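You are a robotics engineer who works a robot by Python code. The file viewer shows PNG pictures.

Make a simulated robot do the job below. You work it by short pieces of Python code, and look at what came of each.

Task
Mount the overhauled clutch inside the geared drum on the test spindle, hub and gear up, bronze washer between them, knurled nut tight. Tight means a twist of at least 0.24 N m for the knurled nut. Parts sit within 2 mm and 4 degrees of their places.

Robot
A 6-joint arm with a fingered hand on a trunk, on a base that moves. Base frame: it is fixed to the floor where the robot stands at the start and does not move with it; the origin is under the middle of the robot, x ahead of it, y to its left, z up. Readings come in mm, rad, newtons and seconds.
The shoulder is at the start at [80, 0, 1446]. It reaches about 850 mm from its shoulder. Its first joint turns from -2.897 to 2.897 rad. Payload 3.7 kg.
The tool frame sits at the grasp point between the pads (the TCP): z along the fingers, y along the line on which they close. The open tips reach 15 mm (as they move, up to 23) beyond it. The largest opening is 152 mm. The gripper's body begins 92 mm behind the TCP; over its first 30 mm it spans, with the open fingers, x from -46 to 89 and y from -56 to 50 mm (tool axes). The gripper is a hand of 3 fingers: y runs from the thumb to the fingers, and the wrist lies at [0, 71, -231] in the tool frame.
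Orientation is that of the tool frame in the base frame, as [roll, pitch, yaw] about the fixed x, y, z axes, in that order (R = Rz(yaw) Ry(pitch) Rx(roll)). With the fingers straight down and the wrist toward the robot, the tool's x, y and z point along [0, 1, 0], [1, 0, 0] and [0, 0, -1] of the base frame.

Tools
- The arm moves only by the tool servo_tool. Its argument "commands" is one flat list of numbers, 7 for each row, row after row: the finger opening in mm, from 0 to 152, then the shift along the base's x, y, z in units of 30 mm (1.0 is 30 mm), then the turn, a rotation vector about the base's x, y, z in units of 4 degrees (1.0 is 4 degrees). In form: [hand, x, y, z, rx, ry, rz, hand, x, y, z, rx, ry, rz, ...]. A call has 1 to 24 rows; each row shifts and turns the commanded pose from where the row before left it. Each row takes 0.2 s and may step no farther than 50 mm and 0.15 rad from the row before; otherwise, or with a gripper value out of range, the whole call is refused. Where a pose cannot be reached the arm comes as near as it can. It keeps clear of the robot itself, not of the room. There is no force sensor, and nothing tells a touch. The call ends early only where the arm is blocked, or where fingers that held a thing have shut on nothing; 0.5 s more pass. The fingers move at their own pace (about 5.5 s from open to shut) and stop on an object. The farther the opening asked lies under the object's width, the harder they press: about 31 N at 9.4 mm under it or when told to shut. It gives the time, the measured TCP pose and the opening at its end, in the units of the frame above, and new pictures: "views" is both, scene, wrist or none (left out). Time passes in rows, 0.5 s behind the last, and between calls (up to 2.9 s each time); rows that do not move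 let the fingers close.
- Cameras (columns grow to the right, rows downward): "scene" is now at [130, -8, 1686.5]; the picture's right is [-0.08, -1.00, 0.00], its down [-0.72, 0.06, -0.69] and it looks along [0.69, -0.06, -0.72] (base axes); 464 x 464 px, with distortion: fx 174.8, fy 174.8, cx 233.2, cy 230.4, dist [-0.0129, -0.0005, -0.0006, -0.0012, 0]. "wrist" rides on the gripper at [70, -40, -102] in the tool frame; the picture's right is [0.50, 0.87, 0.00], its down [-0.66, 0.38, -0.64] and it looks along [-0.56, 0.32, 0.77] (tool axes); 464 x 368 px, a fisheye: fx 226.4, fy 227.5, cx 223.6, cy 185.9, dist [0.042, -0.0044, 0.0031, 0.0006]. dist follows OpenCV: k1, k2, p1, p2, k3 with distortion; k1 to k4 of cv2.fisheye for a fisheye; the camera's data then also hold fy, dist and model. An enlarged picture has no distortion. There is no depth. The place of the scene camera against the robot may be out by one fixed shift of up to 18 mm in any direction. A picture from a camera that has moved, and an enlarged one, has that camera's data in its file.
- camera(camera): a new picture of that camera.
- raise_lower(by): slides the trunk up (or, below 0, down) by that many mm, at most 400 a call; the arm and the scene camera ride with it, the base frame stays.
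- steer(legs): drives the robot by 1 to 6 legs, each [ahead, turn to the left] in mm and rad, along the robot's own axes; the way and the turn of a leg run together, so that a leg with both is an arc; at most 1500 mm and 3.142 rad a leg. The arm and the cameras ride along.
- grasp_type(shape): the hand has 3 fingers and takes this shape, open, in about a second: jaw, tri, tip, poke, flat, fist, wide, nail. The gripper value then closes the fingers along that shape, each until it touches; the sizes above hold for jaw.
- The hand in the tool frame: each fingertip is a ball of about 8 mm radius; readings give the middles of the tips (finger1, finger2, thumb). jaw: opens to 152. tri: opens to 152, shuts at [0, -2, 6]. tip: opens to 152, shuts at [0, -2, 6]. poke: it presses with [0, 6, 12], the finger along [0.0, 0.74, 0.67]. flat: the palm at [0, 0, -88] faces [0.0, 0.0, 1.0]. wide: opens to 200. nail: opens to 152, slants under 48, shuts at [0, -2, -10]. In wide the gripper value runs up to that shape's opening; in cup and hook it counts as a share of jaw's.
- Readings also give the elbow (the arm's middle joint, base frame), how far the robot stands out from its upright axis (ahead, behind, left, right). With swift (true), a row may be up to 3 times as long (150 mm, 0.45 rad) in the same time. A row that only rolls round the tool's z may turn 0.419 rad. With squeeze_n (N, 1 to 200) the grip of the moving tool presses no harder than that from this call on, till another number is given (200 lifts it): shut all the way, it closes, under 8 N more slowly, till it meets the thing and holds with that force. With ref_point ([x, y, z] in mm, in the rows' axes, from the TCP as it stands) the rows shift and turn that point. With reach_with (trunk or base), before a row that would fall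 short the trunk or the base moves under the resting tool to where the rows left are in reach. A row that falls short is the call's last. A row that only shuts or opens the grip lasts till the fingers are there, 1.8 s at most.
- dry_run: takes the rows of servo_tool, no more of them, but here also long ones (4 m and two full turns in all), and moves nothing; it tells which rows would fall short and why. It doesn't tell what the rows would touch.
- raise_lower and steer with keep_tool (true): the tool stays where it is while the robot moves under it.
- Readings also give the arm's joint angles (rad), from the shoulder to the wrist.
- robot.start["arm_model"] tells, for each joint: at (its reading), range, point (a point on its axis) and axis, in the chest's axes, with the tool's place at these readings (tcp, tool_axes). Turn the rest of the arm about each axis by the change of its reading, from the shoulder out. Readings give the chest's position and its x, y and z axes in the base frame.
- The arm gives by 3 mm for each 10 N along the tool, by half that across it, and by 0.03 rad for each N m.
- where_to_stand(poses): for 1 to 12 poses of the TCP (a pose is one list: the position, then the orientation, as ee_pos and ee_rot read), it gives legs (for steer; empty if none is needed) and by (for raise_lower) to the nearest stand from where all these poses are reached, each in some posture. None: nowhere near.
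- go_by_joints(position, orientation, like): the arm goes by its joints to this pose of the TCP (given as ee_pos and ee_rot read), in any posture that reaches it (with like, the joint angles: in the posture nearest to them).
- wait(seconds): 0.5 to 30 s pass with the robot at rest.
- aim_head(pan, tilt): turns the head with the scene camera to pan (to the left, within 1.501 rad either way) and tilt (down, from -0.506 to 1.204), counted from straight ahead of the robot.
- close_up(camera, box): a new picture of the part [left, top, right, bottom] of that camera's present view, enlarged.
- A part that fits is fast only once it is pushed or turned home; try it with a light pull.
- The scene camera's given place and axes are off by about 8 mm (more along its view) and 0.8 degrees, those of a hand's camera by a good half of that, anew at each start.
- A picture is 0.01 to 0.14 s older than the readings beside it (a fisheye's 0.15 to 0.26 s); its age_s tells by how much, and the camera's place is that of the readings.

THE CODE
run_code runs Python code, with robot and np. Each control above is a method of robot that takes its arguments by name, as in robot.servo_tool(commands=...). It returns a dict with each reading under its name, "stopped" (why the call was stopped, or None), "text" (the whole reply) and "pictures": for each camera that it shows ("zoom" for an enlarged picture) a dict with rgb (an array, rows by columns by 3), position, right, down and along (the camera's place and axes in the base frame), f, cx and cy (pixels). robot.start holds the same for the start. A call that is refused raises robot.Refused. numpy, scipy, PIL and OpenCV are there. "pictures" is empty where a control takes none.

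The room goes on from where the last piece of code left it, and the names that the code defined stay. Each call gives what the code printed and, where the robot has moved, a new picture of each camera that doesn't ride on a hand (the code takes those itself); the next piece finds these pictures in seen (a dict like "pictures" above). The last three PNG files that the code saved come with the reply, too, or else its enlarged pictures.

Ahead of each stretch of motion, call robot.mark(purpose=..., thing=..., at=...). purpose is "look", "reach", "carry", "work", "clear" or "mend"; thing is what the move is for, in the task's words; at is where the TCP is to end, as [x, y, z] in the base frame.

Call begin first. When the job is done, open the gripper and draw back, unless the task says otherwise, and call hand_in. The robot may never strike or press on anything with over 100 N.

Request:
begin()

```text
The code runs in /workdir/runs/start0.
clock: 0.0
ee_pos: [537.3, -0.5, 922.5]
ee_rot: [3.141, 0.001, 1.57]
finger_gap: 151.9
shape: jaw
fingertips: [[73.8, 41.4, 5.6], [-72.8, 42.5, 5.5], [-0.9, -84.0, 6.8]]
joint angles: [0.0, 0.878, 0.0, 0.435, 0.0, -2.011, 0.0]
elbow: [364.5, 0.9, 1252.0]
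trunk travel left (down, up): [-806.0, 34.0]
robot x, y, heading: [2.1, 3.5, -0.001]
stands out: [660.0, 268.0, 304.0, 304.0]
chest position: [1.2, -0.3, 1445.1]
chest axes: [[1.0, 0.0, 0.0], [0.0, 1.0, 0.0], [0.0, 0.0, 1.0]]
head pan, tilt: [-0.08, 0.805]
at 0 s; pictures: scene
```

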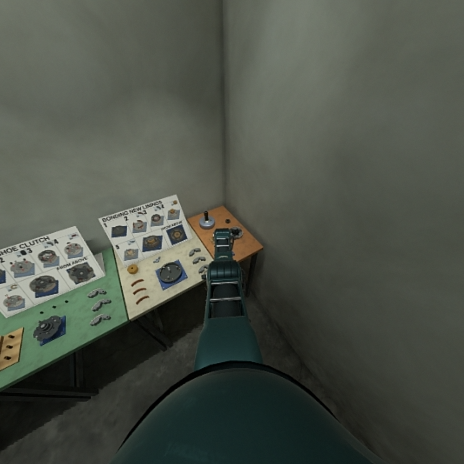

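```python
print(robot.start.keys())
print(robot.start['arm_model'])
p=robot.start['pictures']['scene']; print({k:v for k,v in p.items() if k!='rgb'})
r1=robot.close_up(camera='scene', box=[180,190,280,290])
r2=robot.close_up(camera='scene', box=[90,185,220,315])
r3=robot.close_up(camera='scene', box=[0,215,140,385])
print(r1['text'])
```

```text
dict_keys(['stopped', 'text', 'clock', 'ee_pos', 'ee_rot', 'finger_gap', 'shape', 'fingertips', 'joint angles', 'elbow', 'trunk travel left (down, up)', 'robot x, y, heading', 'stands out', 'chest position', 'chest axes', 'head pan, tilt', 'pictures', 'arm_model'])
{'at': [0.00017, 0.87703, 0.0, 0.43476, -0.00017, -2.0101, -0.00017], 'range': [[-2.86234, 2.86234], [-1.15192, 2.16421], [0.0, 0.0], [0.03491, 2.56563], [-2.86234, 2.86234], [-2.00713, 0.95993], [-3.00197, 3.00197]], 'point': [[79.9, 0.0, 98.3], [79.9, 0.0, 0.1], [158.7, 0.0, -65.4], [364.8, 0.0, -191.2], [436.8, -0.1, -246.5], [608.8, -0.1, -292.1], [563.8, -0.1, -345.7]], 'axis': [[0.0, 0.0, -1.0], [-0.0002, -1.0, 0.0], [0.0, 0.0, 0.0], [-0.0002, -1.0, 0.0], [0.9667, -0.0002, -0.256], [-0.0001, -1.0, 0.0002], [-0.6427, -0.0001, -0.7661]], 'slides': [False, False, False, False, False, False, False], 'tcp': [538.1, -0.1, -522.6], 'tool_axes': [[0.0, 1.0, -0.0001], [1.0, 0.0, 0.0001], [0.0001, -0.0001, -1.0]]}
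{'position': array([ 130. ,   -8. , 1686.5]), 'right': array([-0.0796, -0.9968,  0.    ]), 'down': array([-0.7179,  0.0573, -0.6938]), 'along': array([ 0.6916, -0.0552, -0.7201]), 'f': 174.8, 'cx': 233.2, 'cy': 230.4, 'fy': 174.8, 'dist': array([-0.0129, -0.0005, -0.0006, -0.0012,  0.    ]), 'model': 'radial', 'age_s': 0.018}
4.63 times; it has an f, cx and cy of its own
at 0 s; pictures: 002_zoom.png, 003_zoom.png, 004_zoom.png
```

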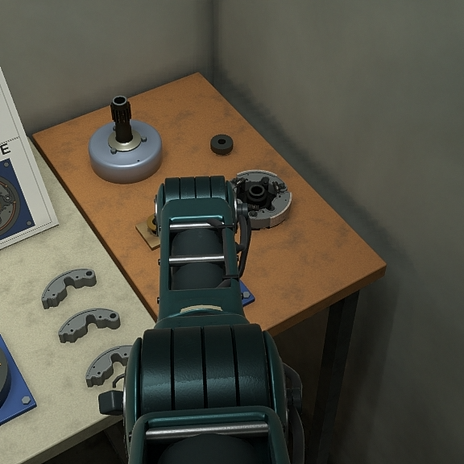

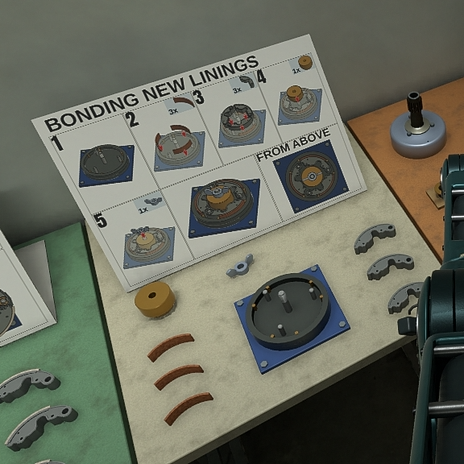

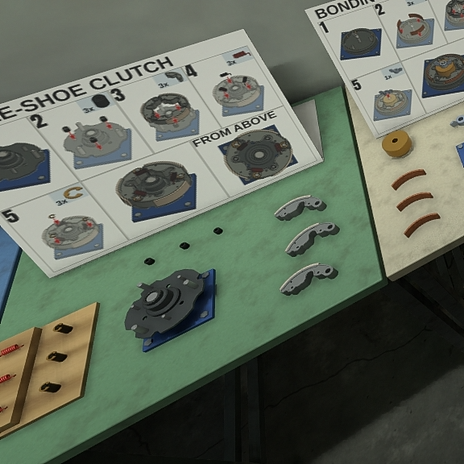

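```python
from PIL import Image
import cv2
def save(p,name,s=2):
    im=Image.fromarray(np.asarray(p['rgb']).astype('uint8'))
    if s!=1: im=im.resize((int(im.width*s),int(im.height*s)),Image.LANCZOS)
    im.save(name)
w0=robot.camera(camera='wrist'); print(w0['text'])
pw0=w0['pictures']['wrist']; print({k:v for k,v in pw0.items() if k!='rgb'})
save(pw0,'w0.png')
z=robot.close_up(camera='scene', box=[185,195,262,272]); zs0=z['pictures']['zoom']; save(zs0,'zs0.png')
print({k:v for k,v in zs0.items() if k!='rgb'})
```

```text
taken
{'position': array([ 497.7,   70.3, 1025.9]), 'right': array([8.665e-01, 4.992e-01, 7.000e-04]), 'down': array([ 0.3821, -0.6641,  0.6426]), 'along': array([ 0.3212, -0.5565, -0.7662]), 'f': 226.4, 'cx': 223.6, 'cy': 185.9, 'fy': 227.5, 'dist': array([ 0.042 , -0.0044,  0.0031,  0.0006]), 'model': 'fisheye', 'age_s': 0.157}
{'position': array([ 130. ,   -8. , 1686.5]), 'right': array([-0.0796, -0.9968,  0.    ]), 'down': array([-0.7179,  0.0573, -0.6938]), 'along': array([ 0.6916, -0.0552, -0.7201]), 'f': 1051.2, 'cx': 290.2, 'cy': 213.2, 'age_s': 0.018}
at 0 s; pictures: w0.png, zs0.png
```

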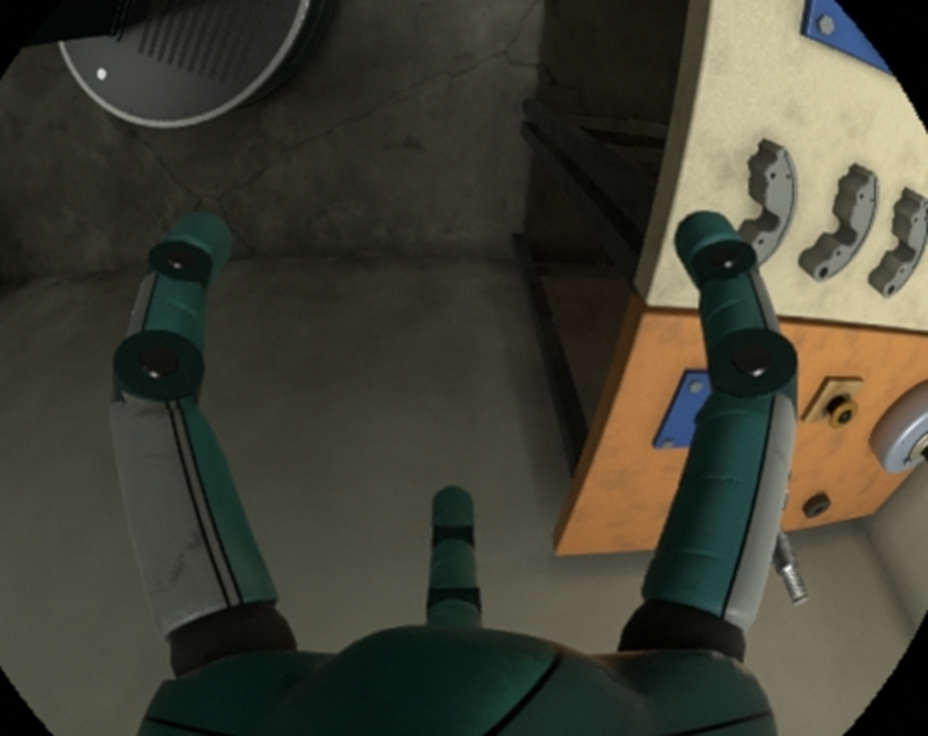

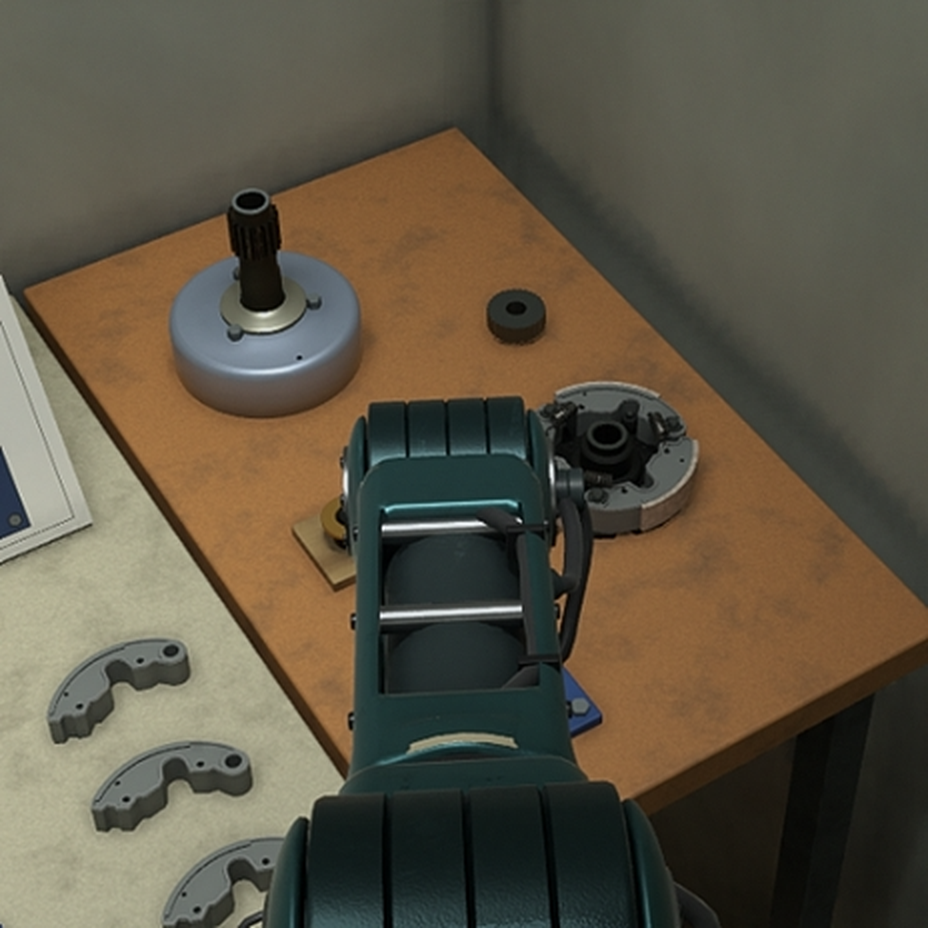

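```python
from scipy.spatial.transform import Rotation as Rot
def ray(p,u,v):
    f=p['f']; fy=p.get('fy',f)
    if 'dist' in p and p.get('model')=='fisheye':
        K=np.array([[f,0,p['cx']],[0,fy,p['cy']],[0,0,1.]])
        x,y=cv2.fisheye.undistortPoints(np.array([[[u,v]]],float),K,np.array(p['dist'],float))[0,0]
    elif 'dist' in p:
        K=np.array([[f,0,p['cx']],[0,fy,p['cy']],[0,0,1.]])
        x,y=cv2.undistortPoints(np.array([[[u,v]]],float),K,np.array(p['dist'],float))[0,0]
    else:
        x=(u-p['cx'])/f; y=(v-p['cy'])/fy
    d=x*np.array(p['right'])+y*np.array(p['down'])+np.array(p['along'])
    return np.array(p['position'],float), d/np.linalg.norm(d)
def proj(p,P):
    P=np.atleast_2d(np.array(P,float))-np.array(p['position'])
    c=np.stack([P@np.array(p['right']),P@np.array(p['down']),P@np.array(p['along'])],1)
    f=p['f']; fy=p.get('fy',f)
    K=np.array([[f,0,p['cx']],[0,fy,p['cy']],[0,0,1.]])
    if 'dist' in p and p.get('model')=='fisheye':
        return cv2.fisheye.projectPoints(c[None],np.zeros(3),np.zeros(3),K,np.array(p['dist'],float))[0][0]
    if 'dist' in p:
        return cv2.projectPoints(c,np.zeros(3),np.zeros(3),K,np.array(p['dist'],float))[0][:,0]
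    return np.stack([c[:,0]/c[:,2]*f+p['cx'],c[:,1]/c[:,2]*fy+p['cy']],1)
def onz(p,u,v,z):
    o,d=ray(p,u,v); return o+d*(z-o[2])/d[2]
def tri(obs):
    A=np.zeros((3,3));b=np.zeros(3)
    rs=[ray(*o) for o in obs]
    for o,d in rs:
        M=np.eye(3)-np.outer(d,d);A+=M;b+=M@o
    X=np.linalg.solve(A,b)
    return X,[round(float(np.linalg.norm(np.cross(X-o,d))),1) for o,d in rs]
h=lambda u:(u+0.5)/2-0.5
np.set_printoptions(precision=2,suppress=True)
print('corner',tri([(zs0,h(945),h(625)),(pw0,h(556),h(553))]))
print('nut',tri([(zs0,h(516),h(307)),(pw0,h(819),h(507))]))
print('far corner',tri([(zs0,h(456),h(127)),(pw0,h(868),h(514))]))
print('bolt',tri([(zs0,h(581),h(707)),(pw0,h(668),h(443))]))
print('block corner',tri([(zs0,h(292),h(526)),(pw0,h(862),h(379))]))
z=robot.close_up(camera='wrist', box=[310,170,464,320]); zw0=z['pictures']['zoom']; save(zw0,'zw0.png')
print({k:v for k,v in zw0.items() if k!='rgb'})
z=robot.close_up(camera='scene', box=[222,222,248,248]); save(z['pictures']['zoom'],'a.png')
z=robot.close_up(camera='scene', box=[194,206,220,232]); save(z['pictures']['zoom'],'b.png')
```

```text
corner (array([ 823.01, -259.59,  796.52]), [1.5, 1.5])
nut (array([1074.56,  -44.77,  811.25]), [1.3, 1.3])
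far corner (array([1271.54,  -18.03,  797.21]), [4.3, 4.3])
bolt (array([768.66, -59.45, 814.93]), [0.6, 0.6])
block corner (array([916.5 ,  87.23, 800.13]), [4.2, 4.2])
{'position': array([ 497.7,   70.3, 1025.9]), 'right': array([0.87, 0.5 , 0.  ]), 'down': array([ 0.38, -0.66,  0.64]), 'along': array([ 0.32, -0.56, -0.77]), 'f': 206.1, 'cx': 21.8, 'cy': 21.8, 'age_s': 0.157}
at 0 s; pictures: zw0.png, a.png, b.png
```

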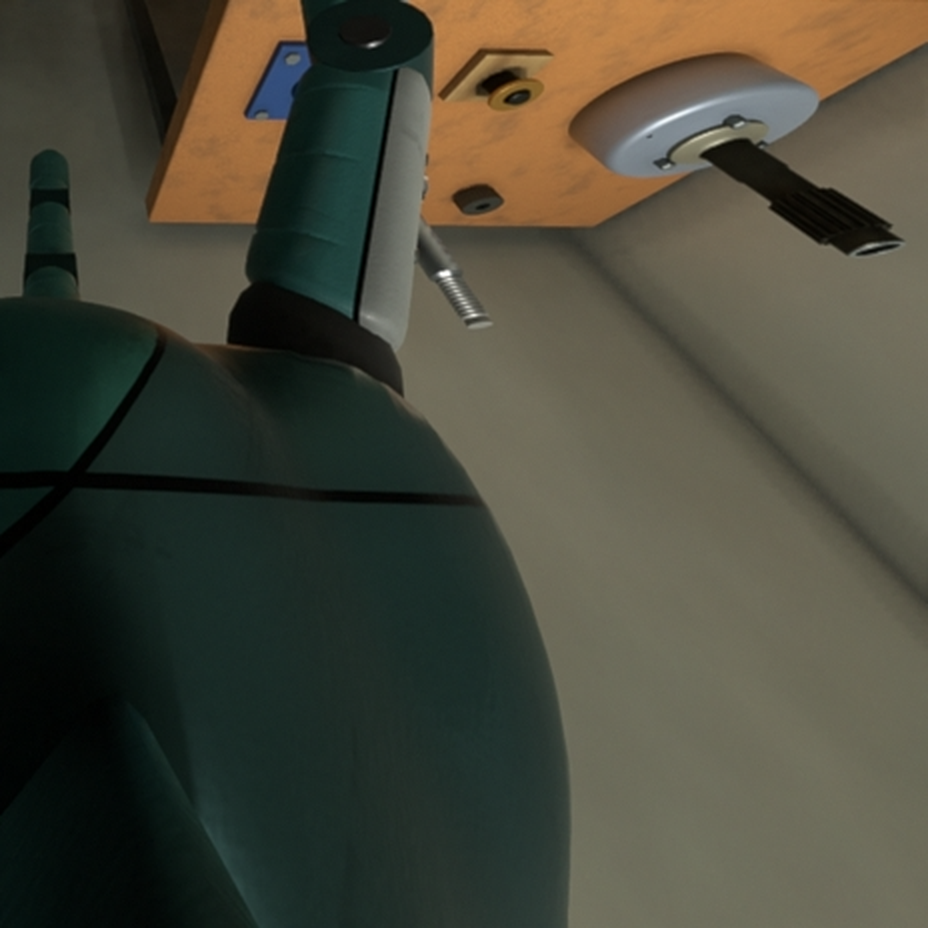

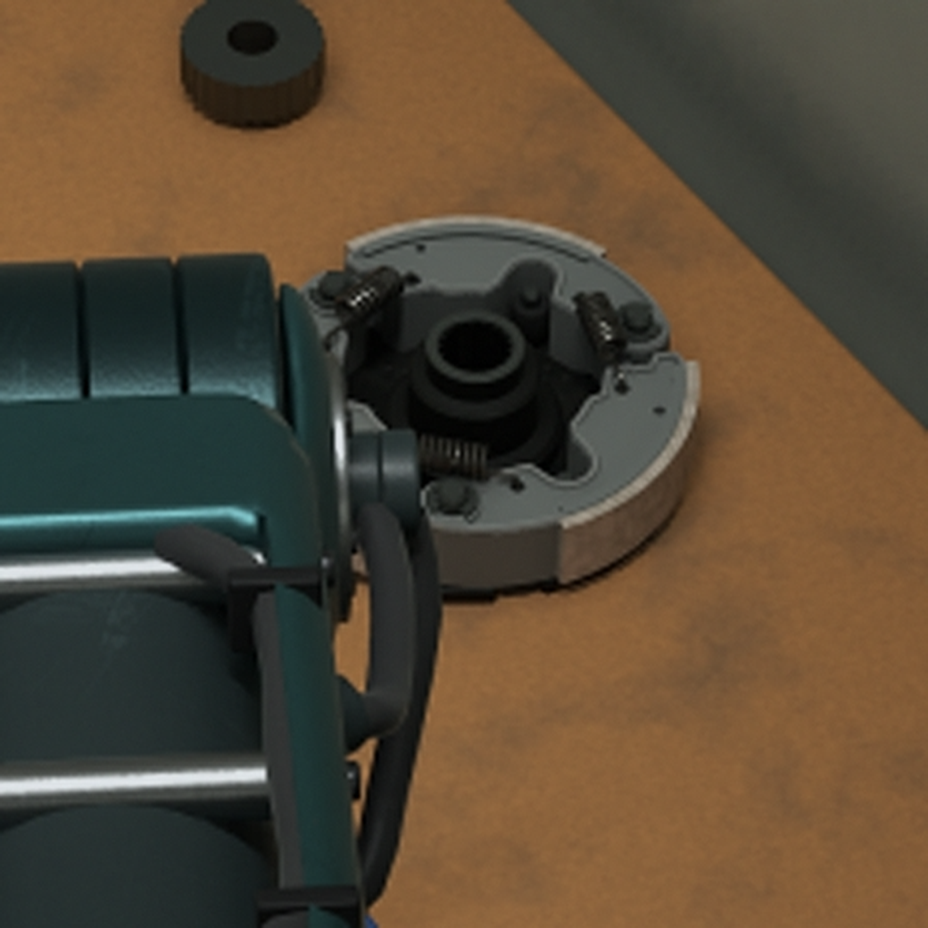

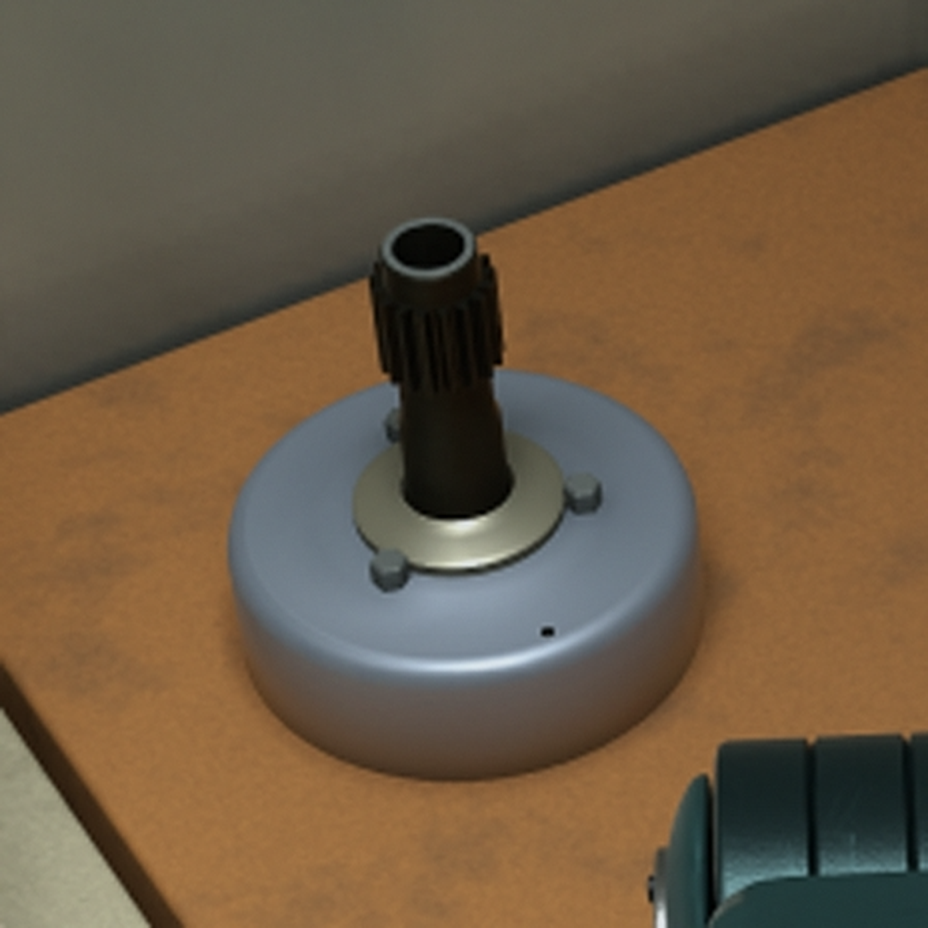

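```python
ZT=797
for n,(u,v,z) in dict(c_far=(456,127,ZT),c_left=(24,288,ZT),c_right=(945,625,ZT),front=(640,795,ZT),drumL=(170,330,ZT+45),drumR=(361,320,ZT+45),drumFront=(268,417,ZT),nutL=(487,312,ZT+16),nutR=(546,310,ZT+16),hub=(606,435,ZT+40),clR=(698,450,ZT+28),clF=(610,538,ZT),wash=(322,522,ZT+30),plate=(602,715,ZT+10)).items():
    print(n,onz(zs0,h(u),h(v),z))
print('drumtop',tri([(zs0,h(250),h(200)),(zw0,h(876),h(247))]))
for z in (930,950,970,990,1010): print(z,onz(zw0,h(480),h(325),z))
for n,(u,v,z) in dict(p1=(280,42,807),p2=(249,118,807),b1=(293,59,812),b2=(261,115,812),wash=(517,95,830),t1=(152,220,ZT)).items(): print(n,onz(zw0,h(u),h(v),z))
print(onz(pw0,h(645),h(308),ZT),onz(pw0,h(710),h(0),ZT))
```

```text
c_far [1273.84  -13.95  797.  ]
c_left [1132.76  262.51  797.  ]
c_right [ 820.98 -259.89  797.  ]
front [725.77 -85.36 797.  ]
drumL [1038.47  160.11  842.  ]
drumR [1038.14   48.91  842.  ]
drumFront [1007.08  107.26  797.  ]
nutL [1070.35  -25.68  813.  ]
nutR [1069.27  -61.62  813.  ]
hub [938.49 -86.61 837.  ]
clR [ 934.15 -138.33  825.  ]
clF [897.02 -85.54 797.  ]
wash [895.08  72.23 827.  ]
plate [769.17 -69.88 807.  ]
drumtop (array([1066.57,  104.  ,  913.16]), [2.4, 2.4])
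930 [936.26 -70.57 930.  ]
950 [844.8  -41.19 950.  ]
970 [753.33 -11.82 970.  ]
990 [661.87  17.56 990.  ]
1010 [ 570.41   46.94 1010.  ]
p1 [729.71  -5.82 807.  ]
p2 [773.72 -73.5  807.  ]
b1 [744.92 -10.09 812.  ]
b2 [772.83 -62.89 812.  ]
wash [886.76  51.51 830.  ]
t1 [ 828.66 -259.8   797.  ]
[674.44  10.7  797.  ] [586.95 167.02 797.  ]
at 0 s; pictures: none, as the robot has not moved
```

```python
z=robot.close_up(camera='scene', box=[200,230,420,450]); zf=z['pictures']['zoom']
def bright(p,name,g=0.55,s=2):
    a=(np.asarray(p['rgb'])/255.)**g*255
    save({'rgb':a},name,s)
bright(zf,'a.png')
z=robot.close_up(camera='scene', box=[20,250,230,460]); zf2=z['pictures']['zoom']; bright(zf2,'b.png')
bright(pw0,'c.png')
AM=robot.start['arm_model']
q0=np.array(AM['at']); RG=np.array(AM['range']); PT=np.array(AM['point']); AX=np.array(AM['axis'])
def fk(q,full=False):
    R=np.eye(3); t=np.zeros(3); pts=[]
    for i in range(7):
        pts.append(R@PT[i]+t)
        if i==2: continue
        Ri=Rot.from_rotvec(AX[i]/np.linalg.norm(AX[i])*(q[i]-q0[i])).as_matrix()
        t=t+R@(PT[i]-Ri@PT[i]); R=R@Ri
    P=R@np.array(AM['tcp'])+t; RR=R@np.array(AM['tool_axes']).T
    return (P,RR,pts) if full else (P,RR)
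print(fk(q0))
```

```text
(array([ 538.1,   -0.1, -522.6]), array([[ 0.,  1.,  0.],
       [ 1.,  0., -0.],
       [-0.,  0., -1.]]))
at 0 s; pictures: a.png, b.png, c.png
```

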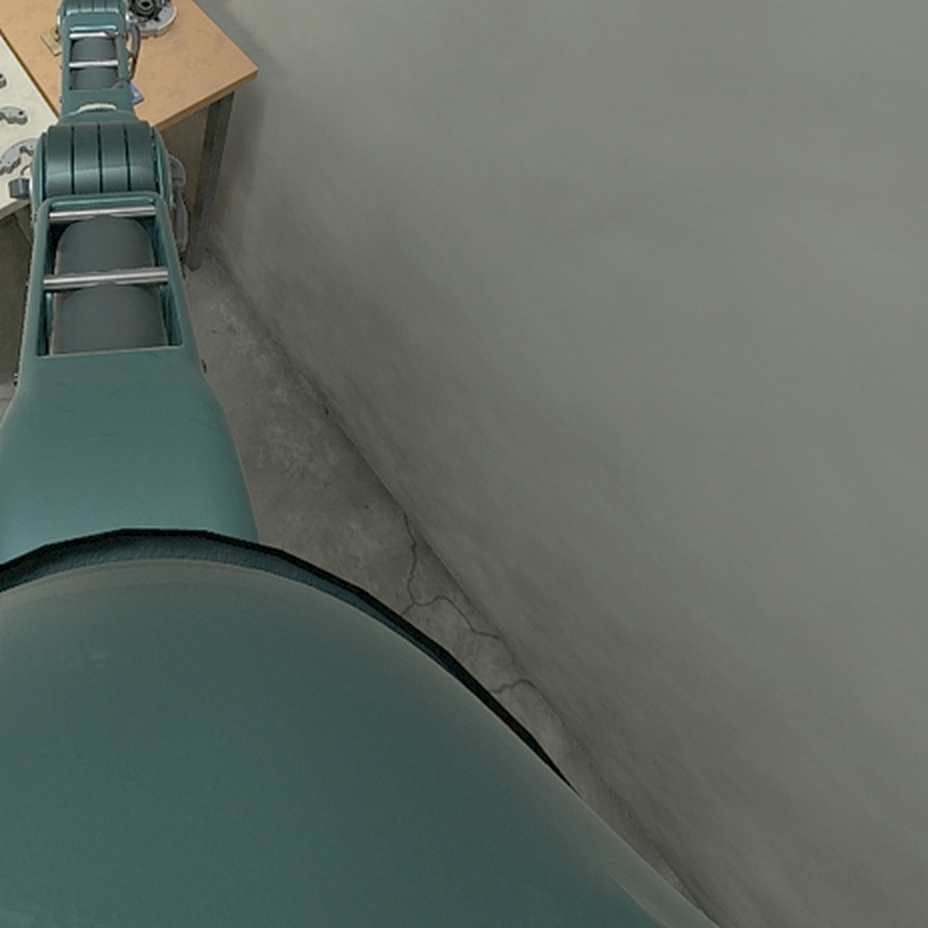

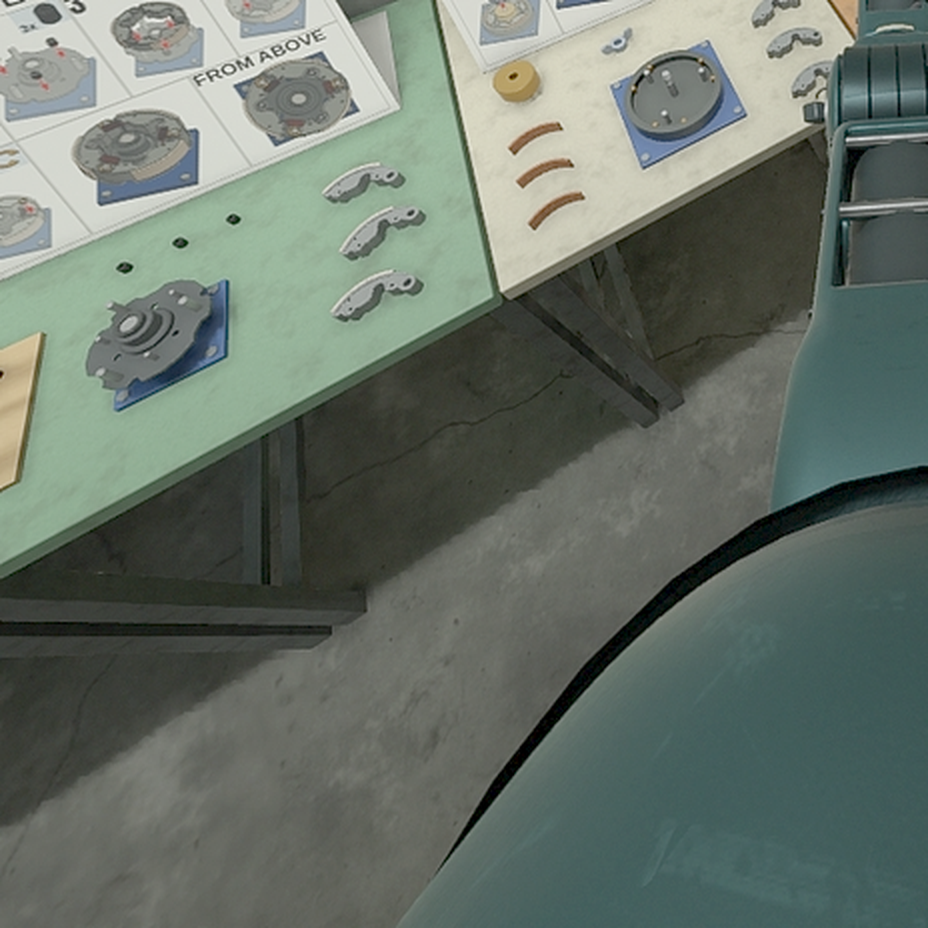

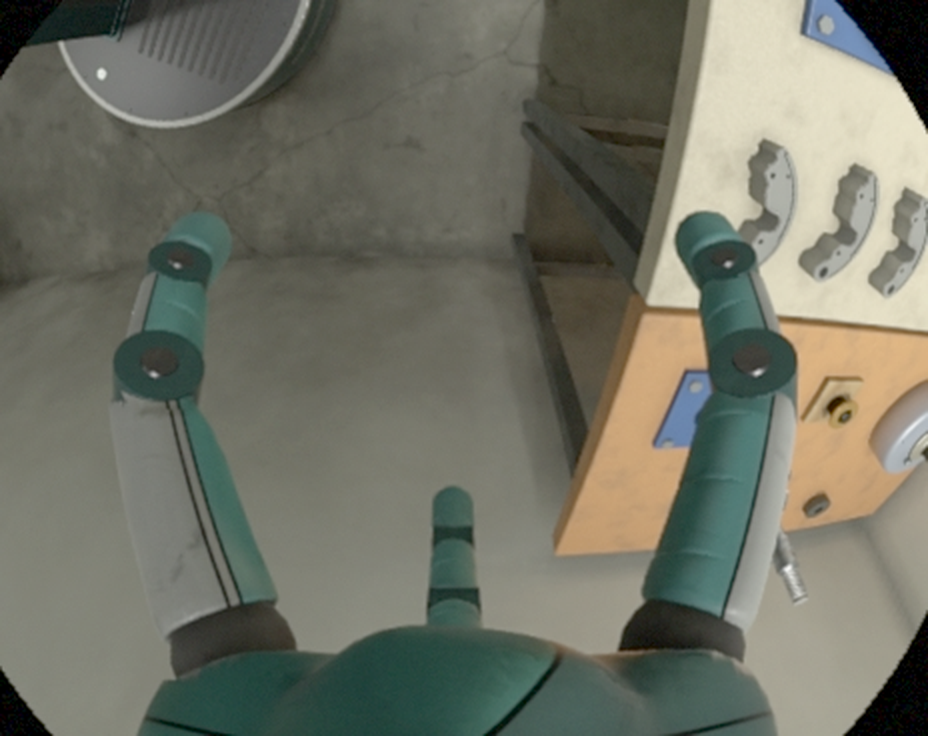

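```python
N=np.array([.879,.477]);T=np.array([-.477,.879])
nt=lambda P:(round(P[:2]@N-597.6),round(P[:2]@T))
for n,p,u,v in [('wall',zf,213,255),('wall',zf,400,505),('wall',zf,530,675),('leg',zf,195,268),('leg2',zf2,652,424),('leg2',zf2,680,405),('legw',pw0,524,125),('legw',pw0,515,235),('wallw',pw0,400,258),('wallw',pw0,100,270)]:
    P=onz(p,h(u),h(v),0);print(n,P,nt(P))
for u,v in [(160,126),(250,90),(308,10),(70,65)]:
    print([onz(pw0,h(u),h(v),z)[:2] for z in (200,250,300)])
from scipy.optimize import least_squares
def Rdown(yaw): # yaw in deg relative to start
    return Rot.from_euler('z',yaw,degrees=True).as_matrix()@np.array([[0,1,0],[1,0,0],[0,0,-1.]])
idx=[0,1,3,4,5,6]
def ik(P,R,base,qi=None):
    bx,by,hd,cz=base
    Rb=Rot.from_euler('z',hd).as_matrix()
    Pc=Rb.T@(np.array(P,float)-[bx,by,cz]); Rc=Rb.T@R
    R0=np.array(AM['tool_axes']).T
    wt=R0.T@(PT[5]-np.array(AM['tcp'])); W=Pc+Rc@wt-PT[1]
    L1=np.linalg.norm(PT[3]-PT[1]);L2=np.linalg.norm(PT[5]-PT[3])
    a10=np.arctan2(*(PT[3]-PT[1])[[2,0]]); a20=np.arctan2(*(PT[5]-PT[3])[[2,0]])
    r=np.hypot(W[0],W[1]);d=np.linalg.norm(W)
    c=(d*d-L1*L1-L2*L2)/(2*L1*L2)
    if abs(c)>1: return None,-(d-L1-L2)/100
    e=np.arccos(c); a1=np.arctan2(W[2],r)-np.arctan2(L2*np.sin(e),L1+L2*np.cos(e))
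    q=q0.copy(); q[0]=-np.arctan2(W[1],W[0]); q[1]=q0[1]+a1-a10; q[3]=q0[3]+e-(a20-a10)
    Ra=Rot.from_rotvec([0,0,-q[0]]).as_matrix()@Rot.from_rotvec([0,-(a1+e-a20),0]).as_matrix()
    M=Ra.T@Rc@R0.T
    a7=M@AX[6]; a5=AX[4]/np.linalg.norm(AX[4])
    ang=np.arccos(np.clip(a7@a5,-1,1)); ang0=np.arccos(AX[6]@a5)
    out=[]
    for s in (1,-1):
        qq=q.copy(); qq[5]=q0[5]+ang0-s*ang
        R6=Rot.from_rotvec(AX[5]*(qq[5]-q0[5])).as_matrix()
        b=R6@AX[6]; bp=b-(b@a5)*a5; ap=a7-(a7@a5)*a5
        qq[4]=np.arctan2(np.cross(bp,ap)@a5,bp@ap)
        R5=Rot.from_rotvec(a5*qq[4]).as_matrix()
        qq[6]=Rot.from_matrix((R5@R6).T@M).as_rotvec()@AX[6]
        m=min(min(qq[i]-RG[i,0],RG[i,1]-qq[i]) for i in idx)
        out.append((qq,m))
    return out[0]
print(ik([538,0,922.5],Rdown(0),(0,0,0,1445.1)))
q,m=ik([538,100,1022.5],Rdown(100),(0,0,0,1445.1));print(q,m,fk(q))
```

```text
wall [ 866.67 -255.6     0.  ] (42, -638)
wall [ 332.95 -545.29    0.  ] (-565, -638)
wall [  78.48 -688.1     0.  ] (-857, -642)
leg [ 837.7  -206.63    0.  ] (40, -581)
leg2 [444.96 517.06   0.  ] (40, 242)
leg2 [472.12 468.34   0.  ] (41, 186)
legw [722.92  13.15   0.  ] (44, -333)
legw [ 853.39 -218.89    0.  ] (48, -599)
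wallw [ 640.66 -414.1     0.  ] (-232, -670)
wallw [-163.06 -847.69    0.  ] (-1145, -667)
[array([  61.52, -273.83]), array([  87.92, -252.99]), array([ 114.33, -232.16])]
[array([ 218.16, -142.69]), array([ 235.09, -129.79]), array([ 252.01, -116.9 ])]
[array([258.7 ,  26.19]), array([273.17,  28.86]), array([287.64,  31.53])]
[array([-188.38, -220.88]), array([-146.85, -203.26]), array([-105.31, -185.63])]
(array([ 0.  ,  0.88,  0.  ,  0.44,  0.  , -2.01, -0.  ]), np.float64(-0.004211029779873421))
[-0.36  0.6   0.    1.37 -0.76 -1.99 -1.7 ] 0.015276060906554978 (array([ 538.03,   99.99, -422.64]), array([[-0.98, -0.17,  0.  ],
       [-0.17,  0.98,  0.  ],
       [-0.  ,  0.  , -1.  ]]))
at 0 s; pictures: none, as the robot has not moved
```

```python
poses=dict(cl=(938,-87,835),spH=(785,-22,1020),spL=(785,-22,870),wa=(890,55,840),dr=(1060,104,900),drH=(785,-22,1080),nut=(1072,-44,815),nutS=(785,-22,965))
def yawset(P,base,mm=0.06):
    ys=[y for y in range(-180,181,5) if ik(P,Rdown(y),base)[1]>mm]
    out=[];
    for y in ys:
        if out and y-out[-1][1]==5: out[-1][1]=y
        else: out.append([y,y])
    return out
for b in [(370,0,0),(400,-50,0),(430,-96,0)]:
    for cz in (1150,1250,1350,1445):
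        print(b,cz,{k:yawset(P,b+(cz,)) for k,P in poses.items()})
```

```text
(370, 0, 0) 1150 {'cl': [[-175, -130], [110, 155]], 'spH': [], 'spL': [], 'wa': [[-155, -135], [150, 170]], 'dr': [[-155, -95], [115, 175]], 'drH': [], 'nut': [[-170, -120], [115, 165]], 'nutS': []}
(370, 0, 0) 1250 {'cl': [[-175, -100], [80, 155]], 'spH': [], 'spL': [[-165, -140], [130, 160]], 'wa': [[-160, -95], [110, 170]], 'dr': [[-160, -105], [125, 175]], 'drH': [], 'nut': [[-175, -145], [140, 165]], 'nutS': []}
(370, 0, 0) 1350 {'cl': [[-180, -70], [50, 160], [180, 180]], 'spH': [], 'spL': [[-170, -105], [100, 165]], 'wa': [[-160, -70], [80, 175]], 'dr': [[-180, -180], [-160, -135], [155, 180]], 'drH': [], 'nut': [], 'nutS': [[-165, -135], [130, 160]]}
(370, 0, 0) 1445 {'cl': [[-180, -125], [105, 160], [180, 180]], 'spH': [[-170, -120], [115, 160]], 'spL': [[-175, -80], [70, 165]], 'wa': [[-180, -180], [-165, -60], [75, 180]], 'dr': [], 'drH': [[-165, -150], [140, 160]], 'nut': [], 'nutS': [[-170, -105], [100, 165]]}
(400, -50, 0) 1150 {'cl': [[-165, -135], [125, 155]], 'spH': [], 'spL': [], 'wa': [[-145, -140], [170, 175]], 'dr': [[-180, -180], [-150, -75], [105, 180]], 'drH': [], 'nut': [[-165, -90], [90, 165]], 'nutS': []}
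(400, -50, 0) 1250 {'cl': [[-170, -105], [95, 160]], 'spH': [], 'spL': [[-160, -135], [145, 170]], 'wa': [[-180, -180], [-150, -95], [125, 180]], 'dr': [[-180, -180], [-150, -85], [115, 180]], 'drH': [], 'nut': [[-170, -110], [115, 170]], 'nutS': []}
(400, -50, 0) 1350 {'cl': [[-175, -70], [60, 165]], 'spH': [], 'spL': [[-160, -100], [110, 175]], 'wa': [[-180, -180], [-155, -65], [95, 180]], 'dr': [[-180, -175], [-155, -110], [140, 180]], 'drH': [], 'nut': [[-170, -165], [165, 170]], 'nutS': [[-160, -135], [145, 170]]}
(400, -50, 0) 1445 {'cl': [[-175, -90], [80, 165]], 'spH': [[-160, -115], [125, 170]], 'spL': [[-165, -70], [85, 175]], 'wa': [[-180, -175], [-155, -30], [60, 180]], 'dr': [], 'drH': [[-155, -145], [155, 165]], 'nut': [], 'nutS': [[-160, -100], [110, 175]]}
(430, -96, 0) 1150 {'cl': [[-160, -145], [145, 160]], 'spH': [], 'spL': [], 'wa': [], 'dr': [[-180, -175], [-145, -65], [105, 180]], 'drH': [], 'nut': [[-160, -75], [-60, -60], [85, 170]], 'nutS': []}
(430, -96, 0) 1250 {'cl': [[-165, -105], [105, 165]], 'spH': [], 'spL': [[-140, -130], [160, 170]], 'wa': [[-180, -175], [-145, -90], [135, 180]], 'dr': [[-180, -175], [-145, -70], [110, 180]], 'drH': [], 'nut': [[-160, -85], [95, 175]], 'nutS': []}
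(430, -96, 0) 1350 {'cl': [[-165, -75], [80, 170]], 'spH': [], 'spL': [[-180, -175], [-155, -90], [120, 180]], 'wa': [[-180, -170], [-145, -60], [105, 180]], 'dr': [[-180, -170], [-150, -90], [130, 180]], 'drH': [], 'nut': [[-165, -125], [135, 175]], 'nutS': [[-180, -180], [-150, -125], [155, 180]]}
(430, -96, 0) 1445 {'cl': [[-170, -55], [55, 170]], 'spH': [[-180, -180], [-150, -110], [140, 180]], 'spL': [[-180, -175], [-155, -65], [95, 180]], 'wa': [[-180, -170], [-150, 5], [40, 180]], 'dr': [[-175, -170], [-150, -145]], 'drH': [], 'nut': [], 'nutS': [[-180, -175], [-155, -90], [120, 180]]}
at 0 s; pictures: none, as the robot has not moved
```

```python
LOG=[]; last=robot.start
def Rof(r): return Rot.from_euler('xyz',r['ee_rot']).as_matrix()
def yawof(r):
    R=Rof(r); return np.degrees(np.arctan2(R[1,1],R[0,1]))
def show(r):
    R=Rof(r)
    print('t',r['clock'],'stop',r['stopped'],'pos',r['ee_pos'],'yaw %.2f'%yawof(r),'tilt',np.round(np.degrees(R[:2,2]),2),'gap',r['finger_gap'],'q',r['joint angles'],'chest',r['chest position'])
CMD=dict(P=np.array([538.,0,922.5]),R=Rdown(0),g=152.)
def mkrows(way,start=None):
    P,R=(CMD['P'],CMD['R']) if start is None else start
    rows=[]
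    for g,P2,R2 in way:
        rv=Rot.from_matrix(R2@R.T).as_rotvec()
        rows+= [float(g)]+list((np.array(P2,float)-P)/30)+list(np.degrees(rv)/4)
        P,R=np.array(P2,float),R2
    return [float(x) for x in rows]
def run(way,**kw):
    global last
    r=robot.servo_tool(commands=mkrows(way),**kw)
    CMD['g'],CMD['P'],CMD['R']=way[-1][0],np.array(way[-1][1],float),way[-1][2]
    last=r; LOG.append((dict(CMD),r)); show(r)
    if r['stopped']: print(r['text'])
    return r
def line(P,R=None,g=None,n=None,step=30,frm=None,ease=True):
    g0,P0,R0=(CMD['g'],CMD['P'],CMD['R']) if frm is None else frm
    P=np.array(P,float); R=R0 if R is None else R; g=g0 if g is None else g
    rv=Rot.from_matrix(R@R0.T).as_rotvec()
    if n is None: n=int(max(1,np.ceil(np.linalg.norm(P-P0)/step),np.ceil(np.linalg.norm(rv)/0.11)))
    out=[]
    for i in range(1,n+1):
        s=i/n
        if ease: s=0.5*s+0.5*(3*s*s-2*s**3)
        out.append((g,P0+s*(P-P0),Rot.from_rotvec(rv*s).as_matrix()@R0))
    return out
def margins(way,base): return np.array([ik(P,R,base)[1] for g,P,R in way])
wayA=[]
for i in range(1,23):
    s=i/22; y=150*s; k=max(0,(s-0.3)/0.7); k=k*k*(3-2*k); k2=max(0,(s-0.5)/0.5); k2=k2*k2*(3-2*k2)
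    wayA.append((152,np.array([538+(400-538)*k2,-22*k2,922.5+(1020-922.5)*k]),Rdown(y)))
print(margins(wayA,(0,0,0,1445.1)))
d=robot.dry_run(commands=mkrows(wayA)); print(d['text'])
```

```text
[-0.01 -0.01 -0.02 -0.02 -0.02 -0.    0.01  0.03  0.05  0.07  0.1   0.12
  0.14  0.15  0.17  0.18  0.2   0.22  0.25  0.27  0.3   0.28]
every row is in reach
fingertips at the last pose, as now bent (base frame): [[327.0, -64.0, 1015.0], [400.0, 62.0, 1015.0], [473.0, -64.0, 1015.0]]
at 0 s; pictures: scene
```

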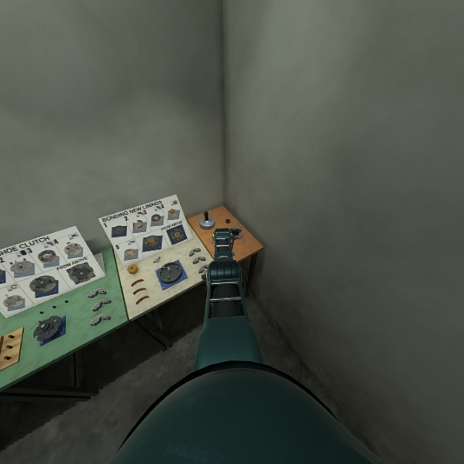

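```python
wayA=[]
for i in range(1,21):
    s=i/20; y=150*s; k=max(0,(s-0.3)/0.7); k=k*k*(3-2*k); k2=min(1,s/0.4)
    wayA.append((152,np.array([538+17*k2,-22*k,922.5+(1020-922.5)*k]),Rdown(y)))
print(margins(wayA,(0,0,0,1445.1)))
robot.mark(purpose='reach',thing='overhauled clutch',at=[555,-22,1020])
PICS=[]
def grab(name,boxes=()):
    w=robot.camera(camera='wrist'); p=w['pictures']['wrist']
    e=dict(name=name,r=last,w=p,z=[],cmd=dict(CMD))
    for b in boxes: e['z'].append(robot.close_up(camera='wrist',box=b)['pictures']['zoom'])
    PICS.append(e); return e
r=run(wayA[:12])
e=grab('A90')
save(e['w'],'a.png')
z=robot.close_up(camera='scene', box=[190,200,267,277]); zs1=z['pictures']['zoom']; save(zs1,'b.png')
```

```text
[0.03 0.06 0.07 0.07 0.07 0.09 0.1  0.12 0.13 0.15 0.18 0.21 0.25 0.29
 0.33 0.37 0.41 0.45 0.46 0.33]
t 2.9 stop None pos [555.5, -9.8, 961.6] yaw 90.21 tilt [-0.    0.09] gap 151.9 q [-0.127, 0.576, 0.0, 1.18, -0.71, -1.792, -1.597] chest [0.9, -0.4, 1445.1]
at 3 s; pictures: scene, a.png, b.png
```

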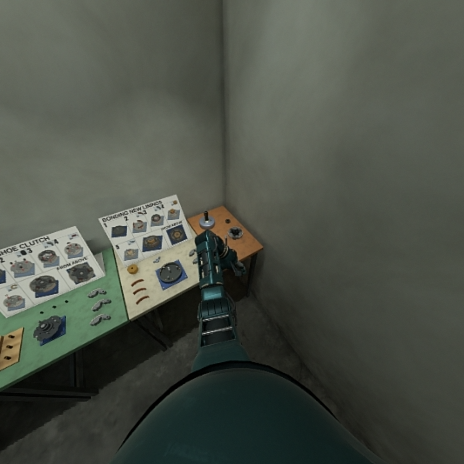

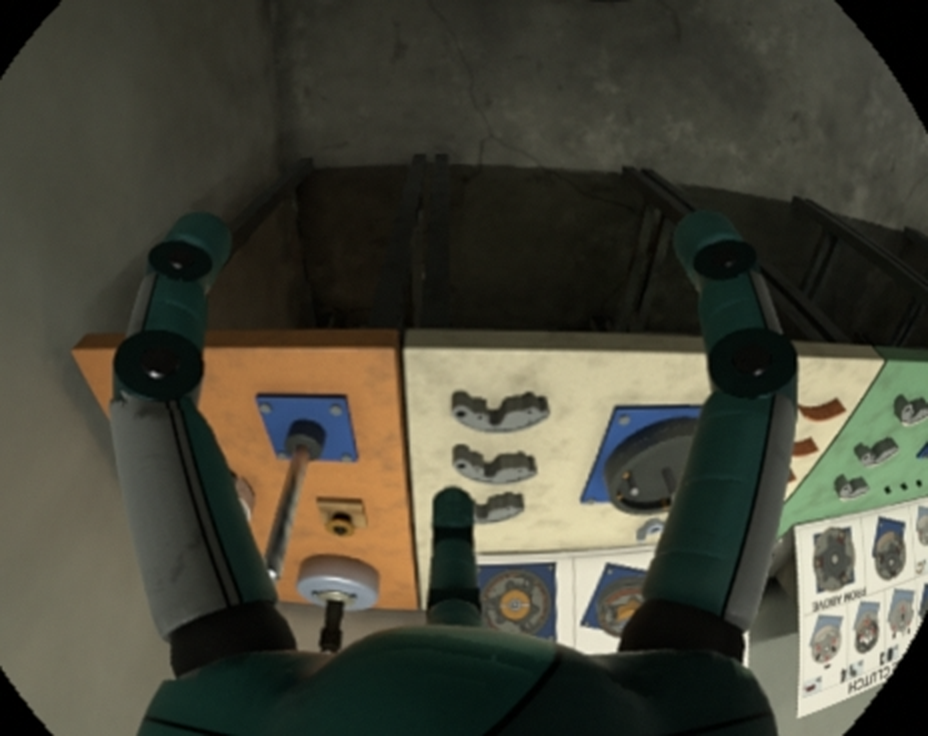

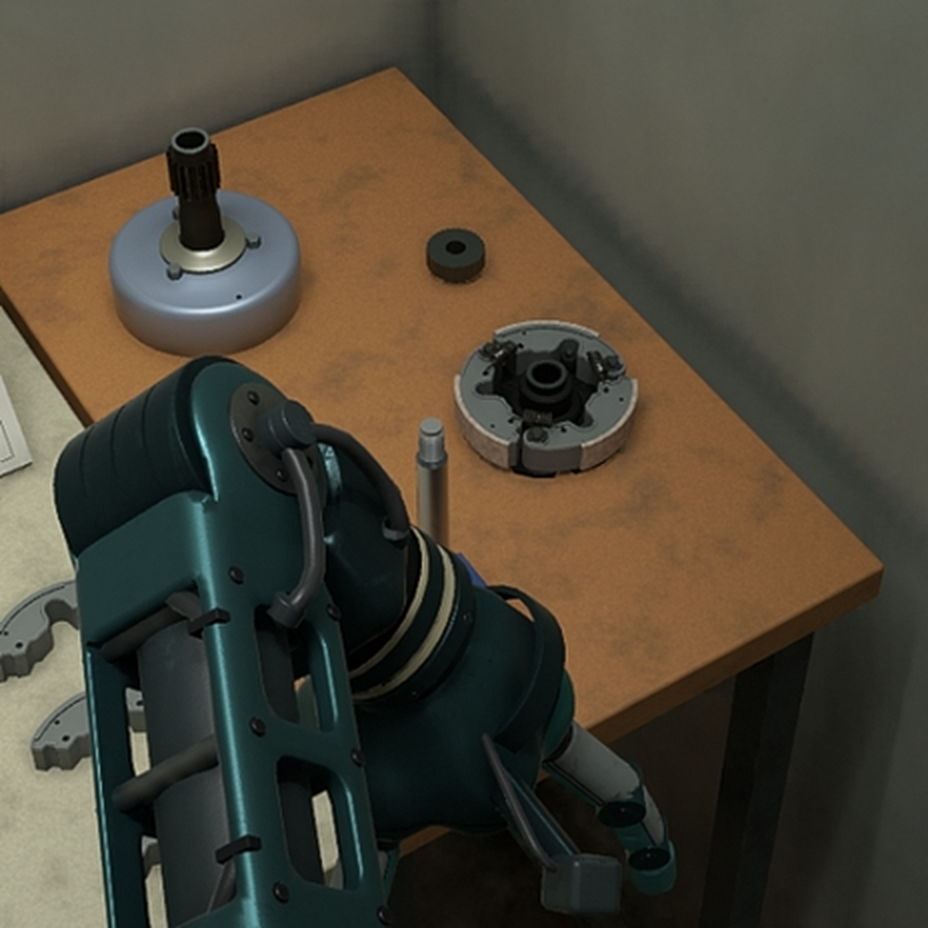

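```python
e=PICS[-1]
for b in ([95,185,205,330],[120,190,190,270]):
    e['z'].append(robot.close_up(camera='wrist',box=b)['pictures']['zoom'])
save(e['z'][0],'a.png'); save(e['z'][1],'b.png')
print('top',tri([(zs1,h(431),h(425)),(zw0,h(480),h(325))]))
for u,v in [(420,156),(441,156),(308,160),(628,168)]:
    P=onz(e['w'],h(u),h(v),0);print(P,nt(P))
```

```text
top (array([788.62, -20.95, 963.13]), [2.2, 2.2])
[730.29  18.9    0.  ] (53, -332)
[706.46  61.     0.  ] (52, -283)
[ 860.34 -212.98    0.  ] (57, -598)
[485.28 454.16   0.  ] (46, 168)
at 3 s; pictures: a.png, b.png
```

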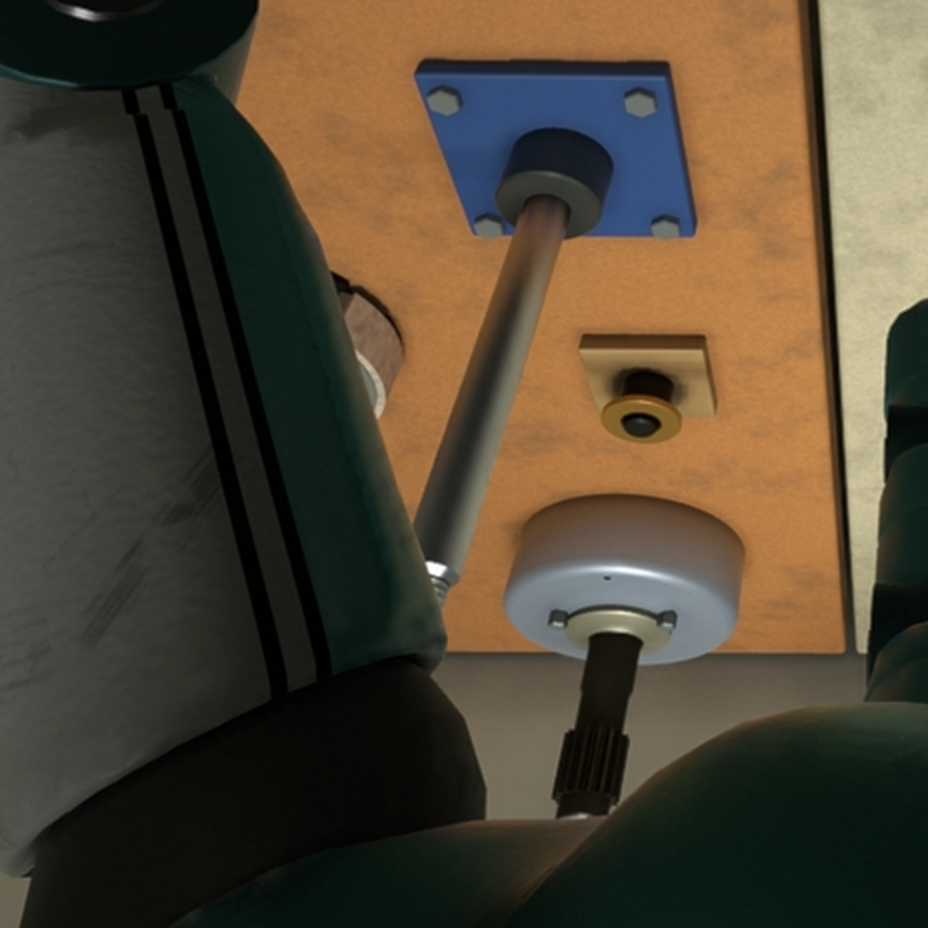

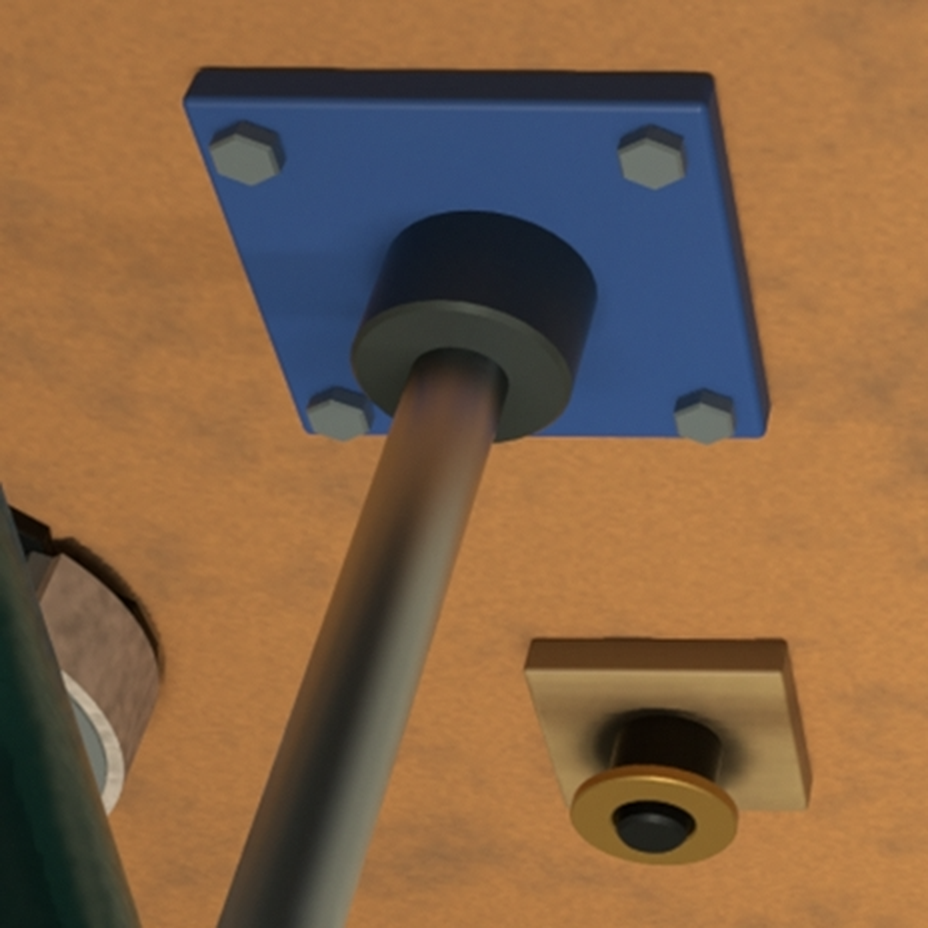

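```python
import datetime
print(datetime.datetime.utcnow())
def zoomat(e,P,half=39):
    u,v=proj(e['w'],P)[0]
    u=min(max(u,half),464-half); v=min(max(v,half),368-half)
    z=robot.close_up(camera='wrist',box=[int(u-half),int(v-half),int(u+half),int(v+half)])['pictures']['zoom']
    return z
e=PICS[-1]
e['tips']=[robot.close_up(camera='wrist',box=b)['pictures']['zoom'] for b in ([315,85,393,163],[187,220,265,298],[60,85,138,163])]
e['plate']=e['z'][1]
r=run(wayA[12:])
r=robot.steer(legs=[[230,0]]); last=r; show(r); print(r['text'])
e=grab('B1'); save(e['w'],'a.png')
e['plate']=zoomat(e,[785,-22,810],55); save(e['plate'],'b.png')
e['top']=zoomat(e,[785,-22,955],39); save(e['top'],'c.png')
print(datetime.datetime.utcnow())
```

```text
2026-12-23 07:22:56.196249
t 5.0 stop None pos [554.4, -22.4, 1020.2] yaw 150.25 tilt [0.06 0.17] gap 151.9 q [-0.028, 0.417, 0.0, 1.688, -0.342, -1.487, -2.674] chest [1.1, -0.4, 1445.1]
t 7.3 stop None pos [784.6, -23.9, 1021.0] yaw 150.19 tilt [0.03 0.24] gap 151.9 q [-0.03, 0.417, 0.0, 1.686, -0.342, -1.487, -2.672] chest [228.8, 0.6, 1444.4]
clock: 7.3
ee_pos: [784.6, -23.9, 1021.0]
ee_rot: [3.14, 0.004, -2.091]
finger_gap: 151.9
shape: jaw
fingertips: [[73.8, 41.4, 5.6], [-72.8, 42.5, 5.5], [-0.9, -84.0, 6.8]]
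joint angles: [-0.03, 0.417, 0.0, 1.686, -0.342, -1.487, -2.672]
elbow: [478.4, 4.4, 1145.2]
trunk travel left (down, up): [-806.0, 34.0]
robot x, y, heading: [230.0, 1.2, -0.002]
stands out: [641.0, 268.0, 304.0, 304.0]
chest position: [228.8, 0.6, 1444.4]
chest axes: [[1.0, 0.0, -0.0002], [0.0, 1.0, 0.0], [0.0002, 0.0, 1.0]]
head pan, tilt: [-0.08, 0.805]
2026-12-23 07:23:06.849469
at 7 s; pictures: scene, a.png, b.png, c.png
```

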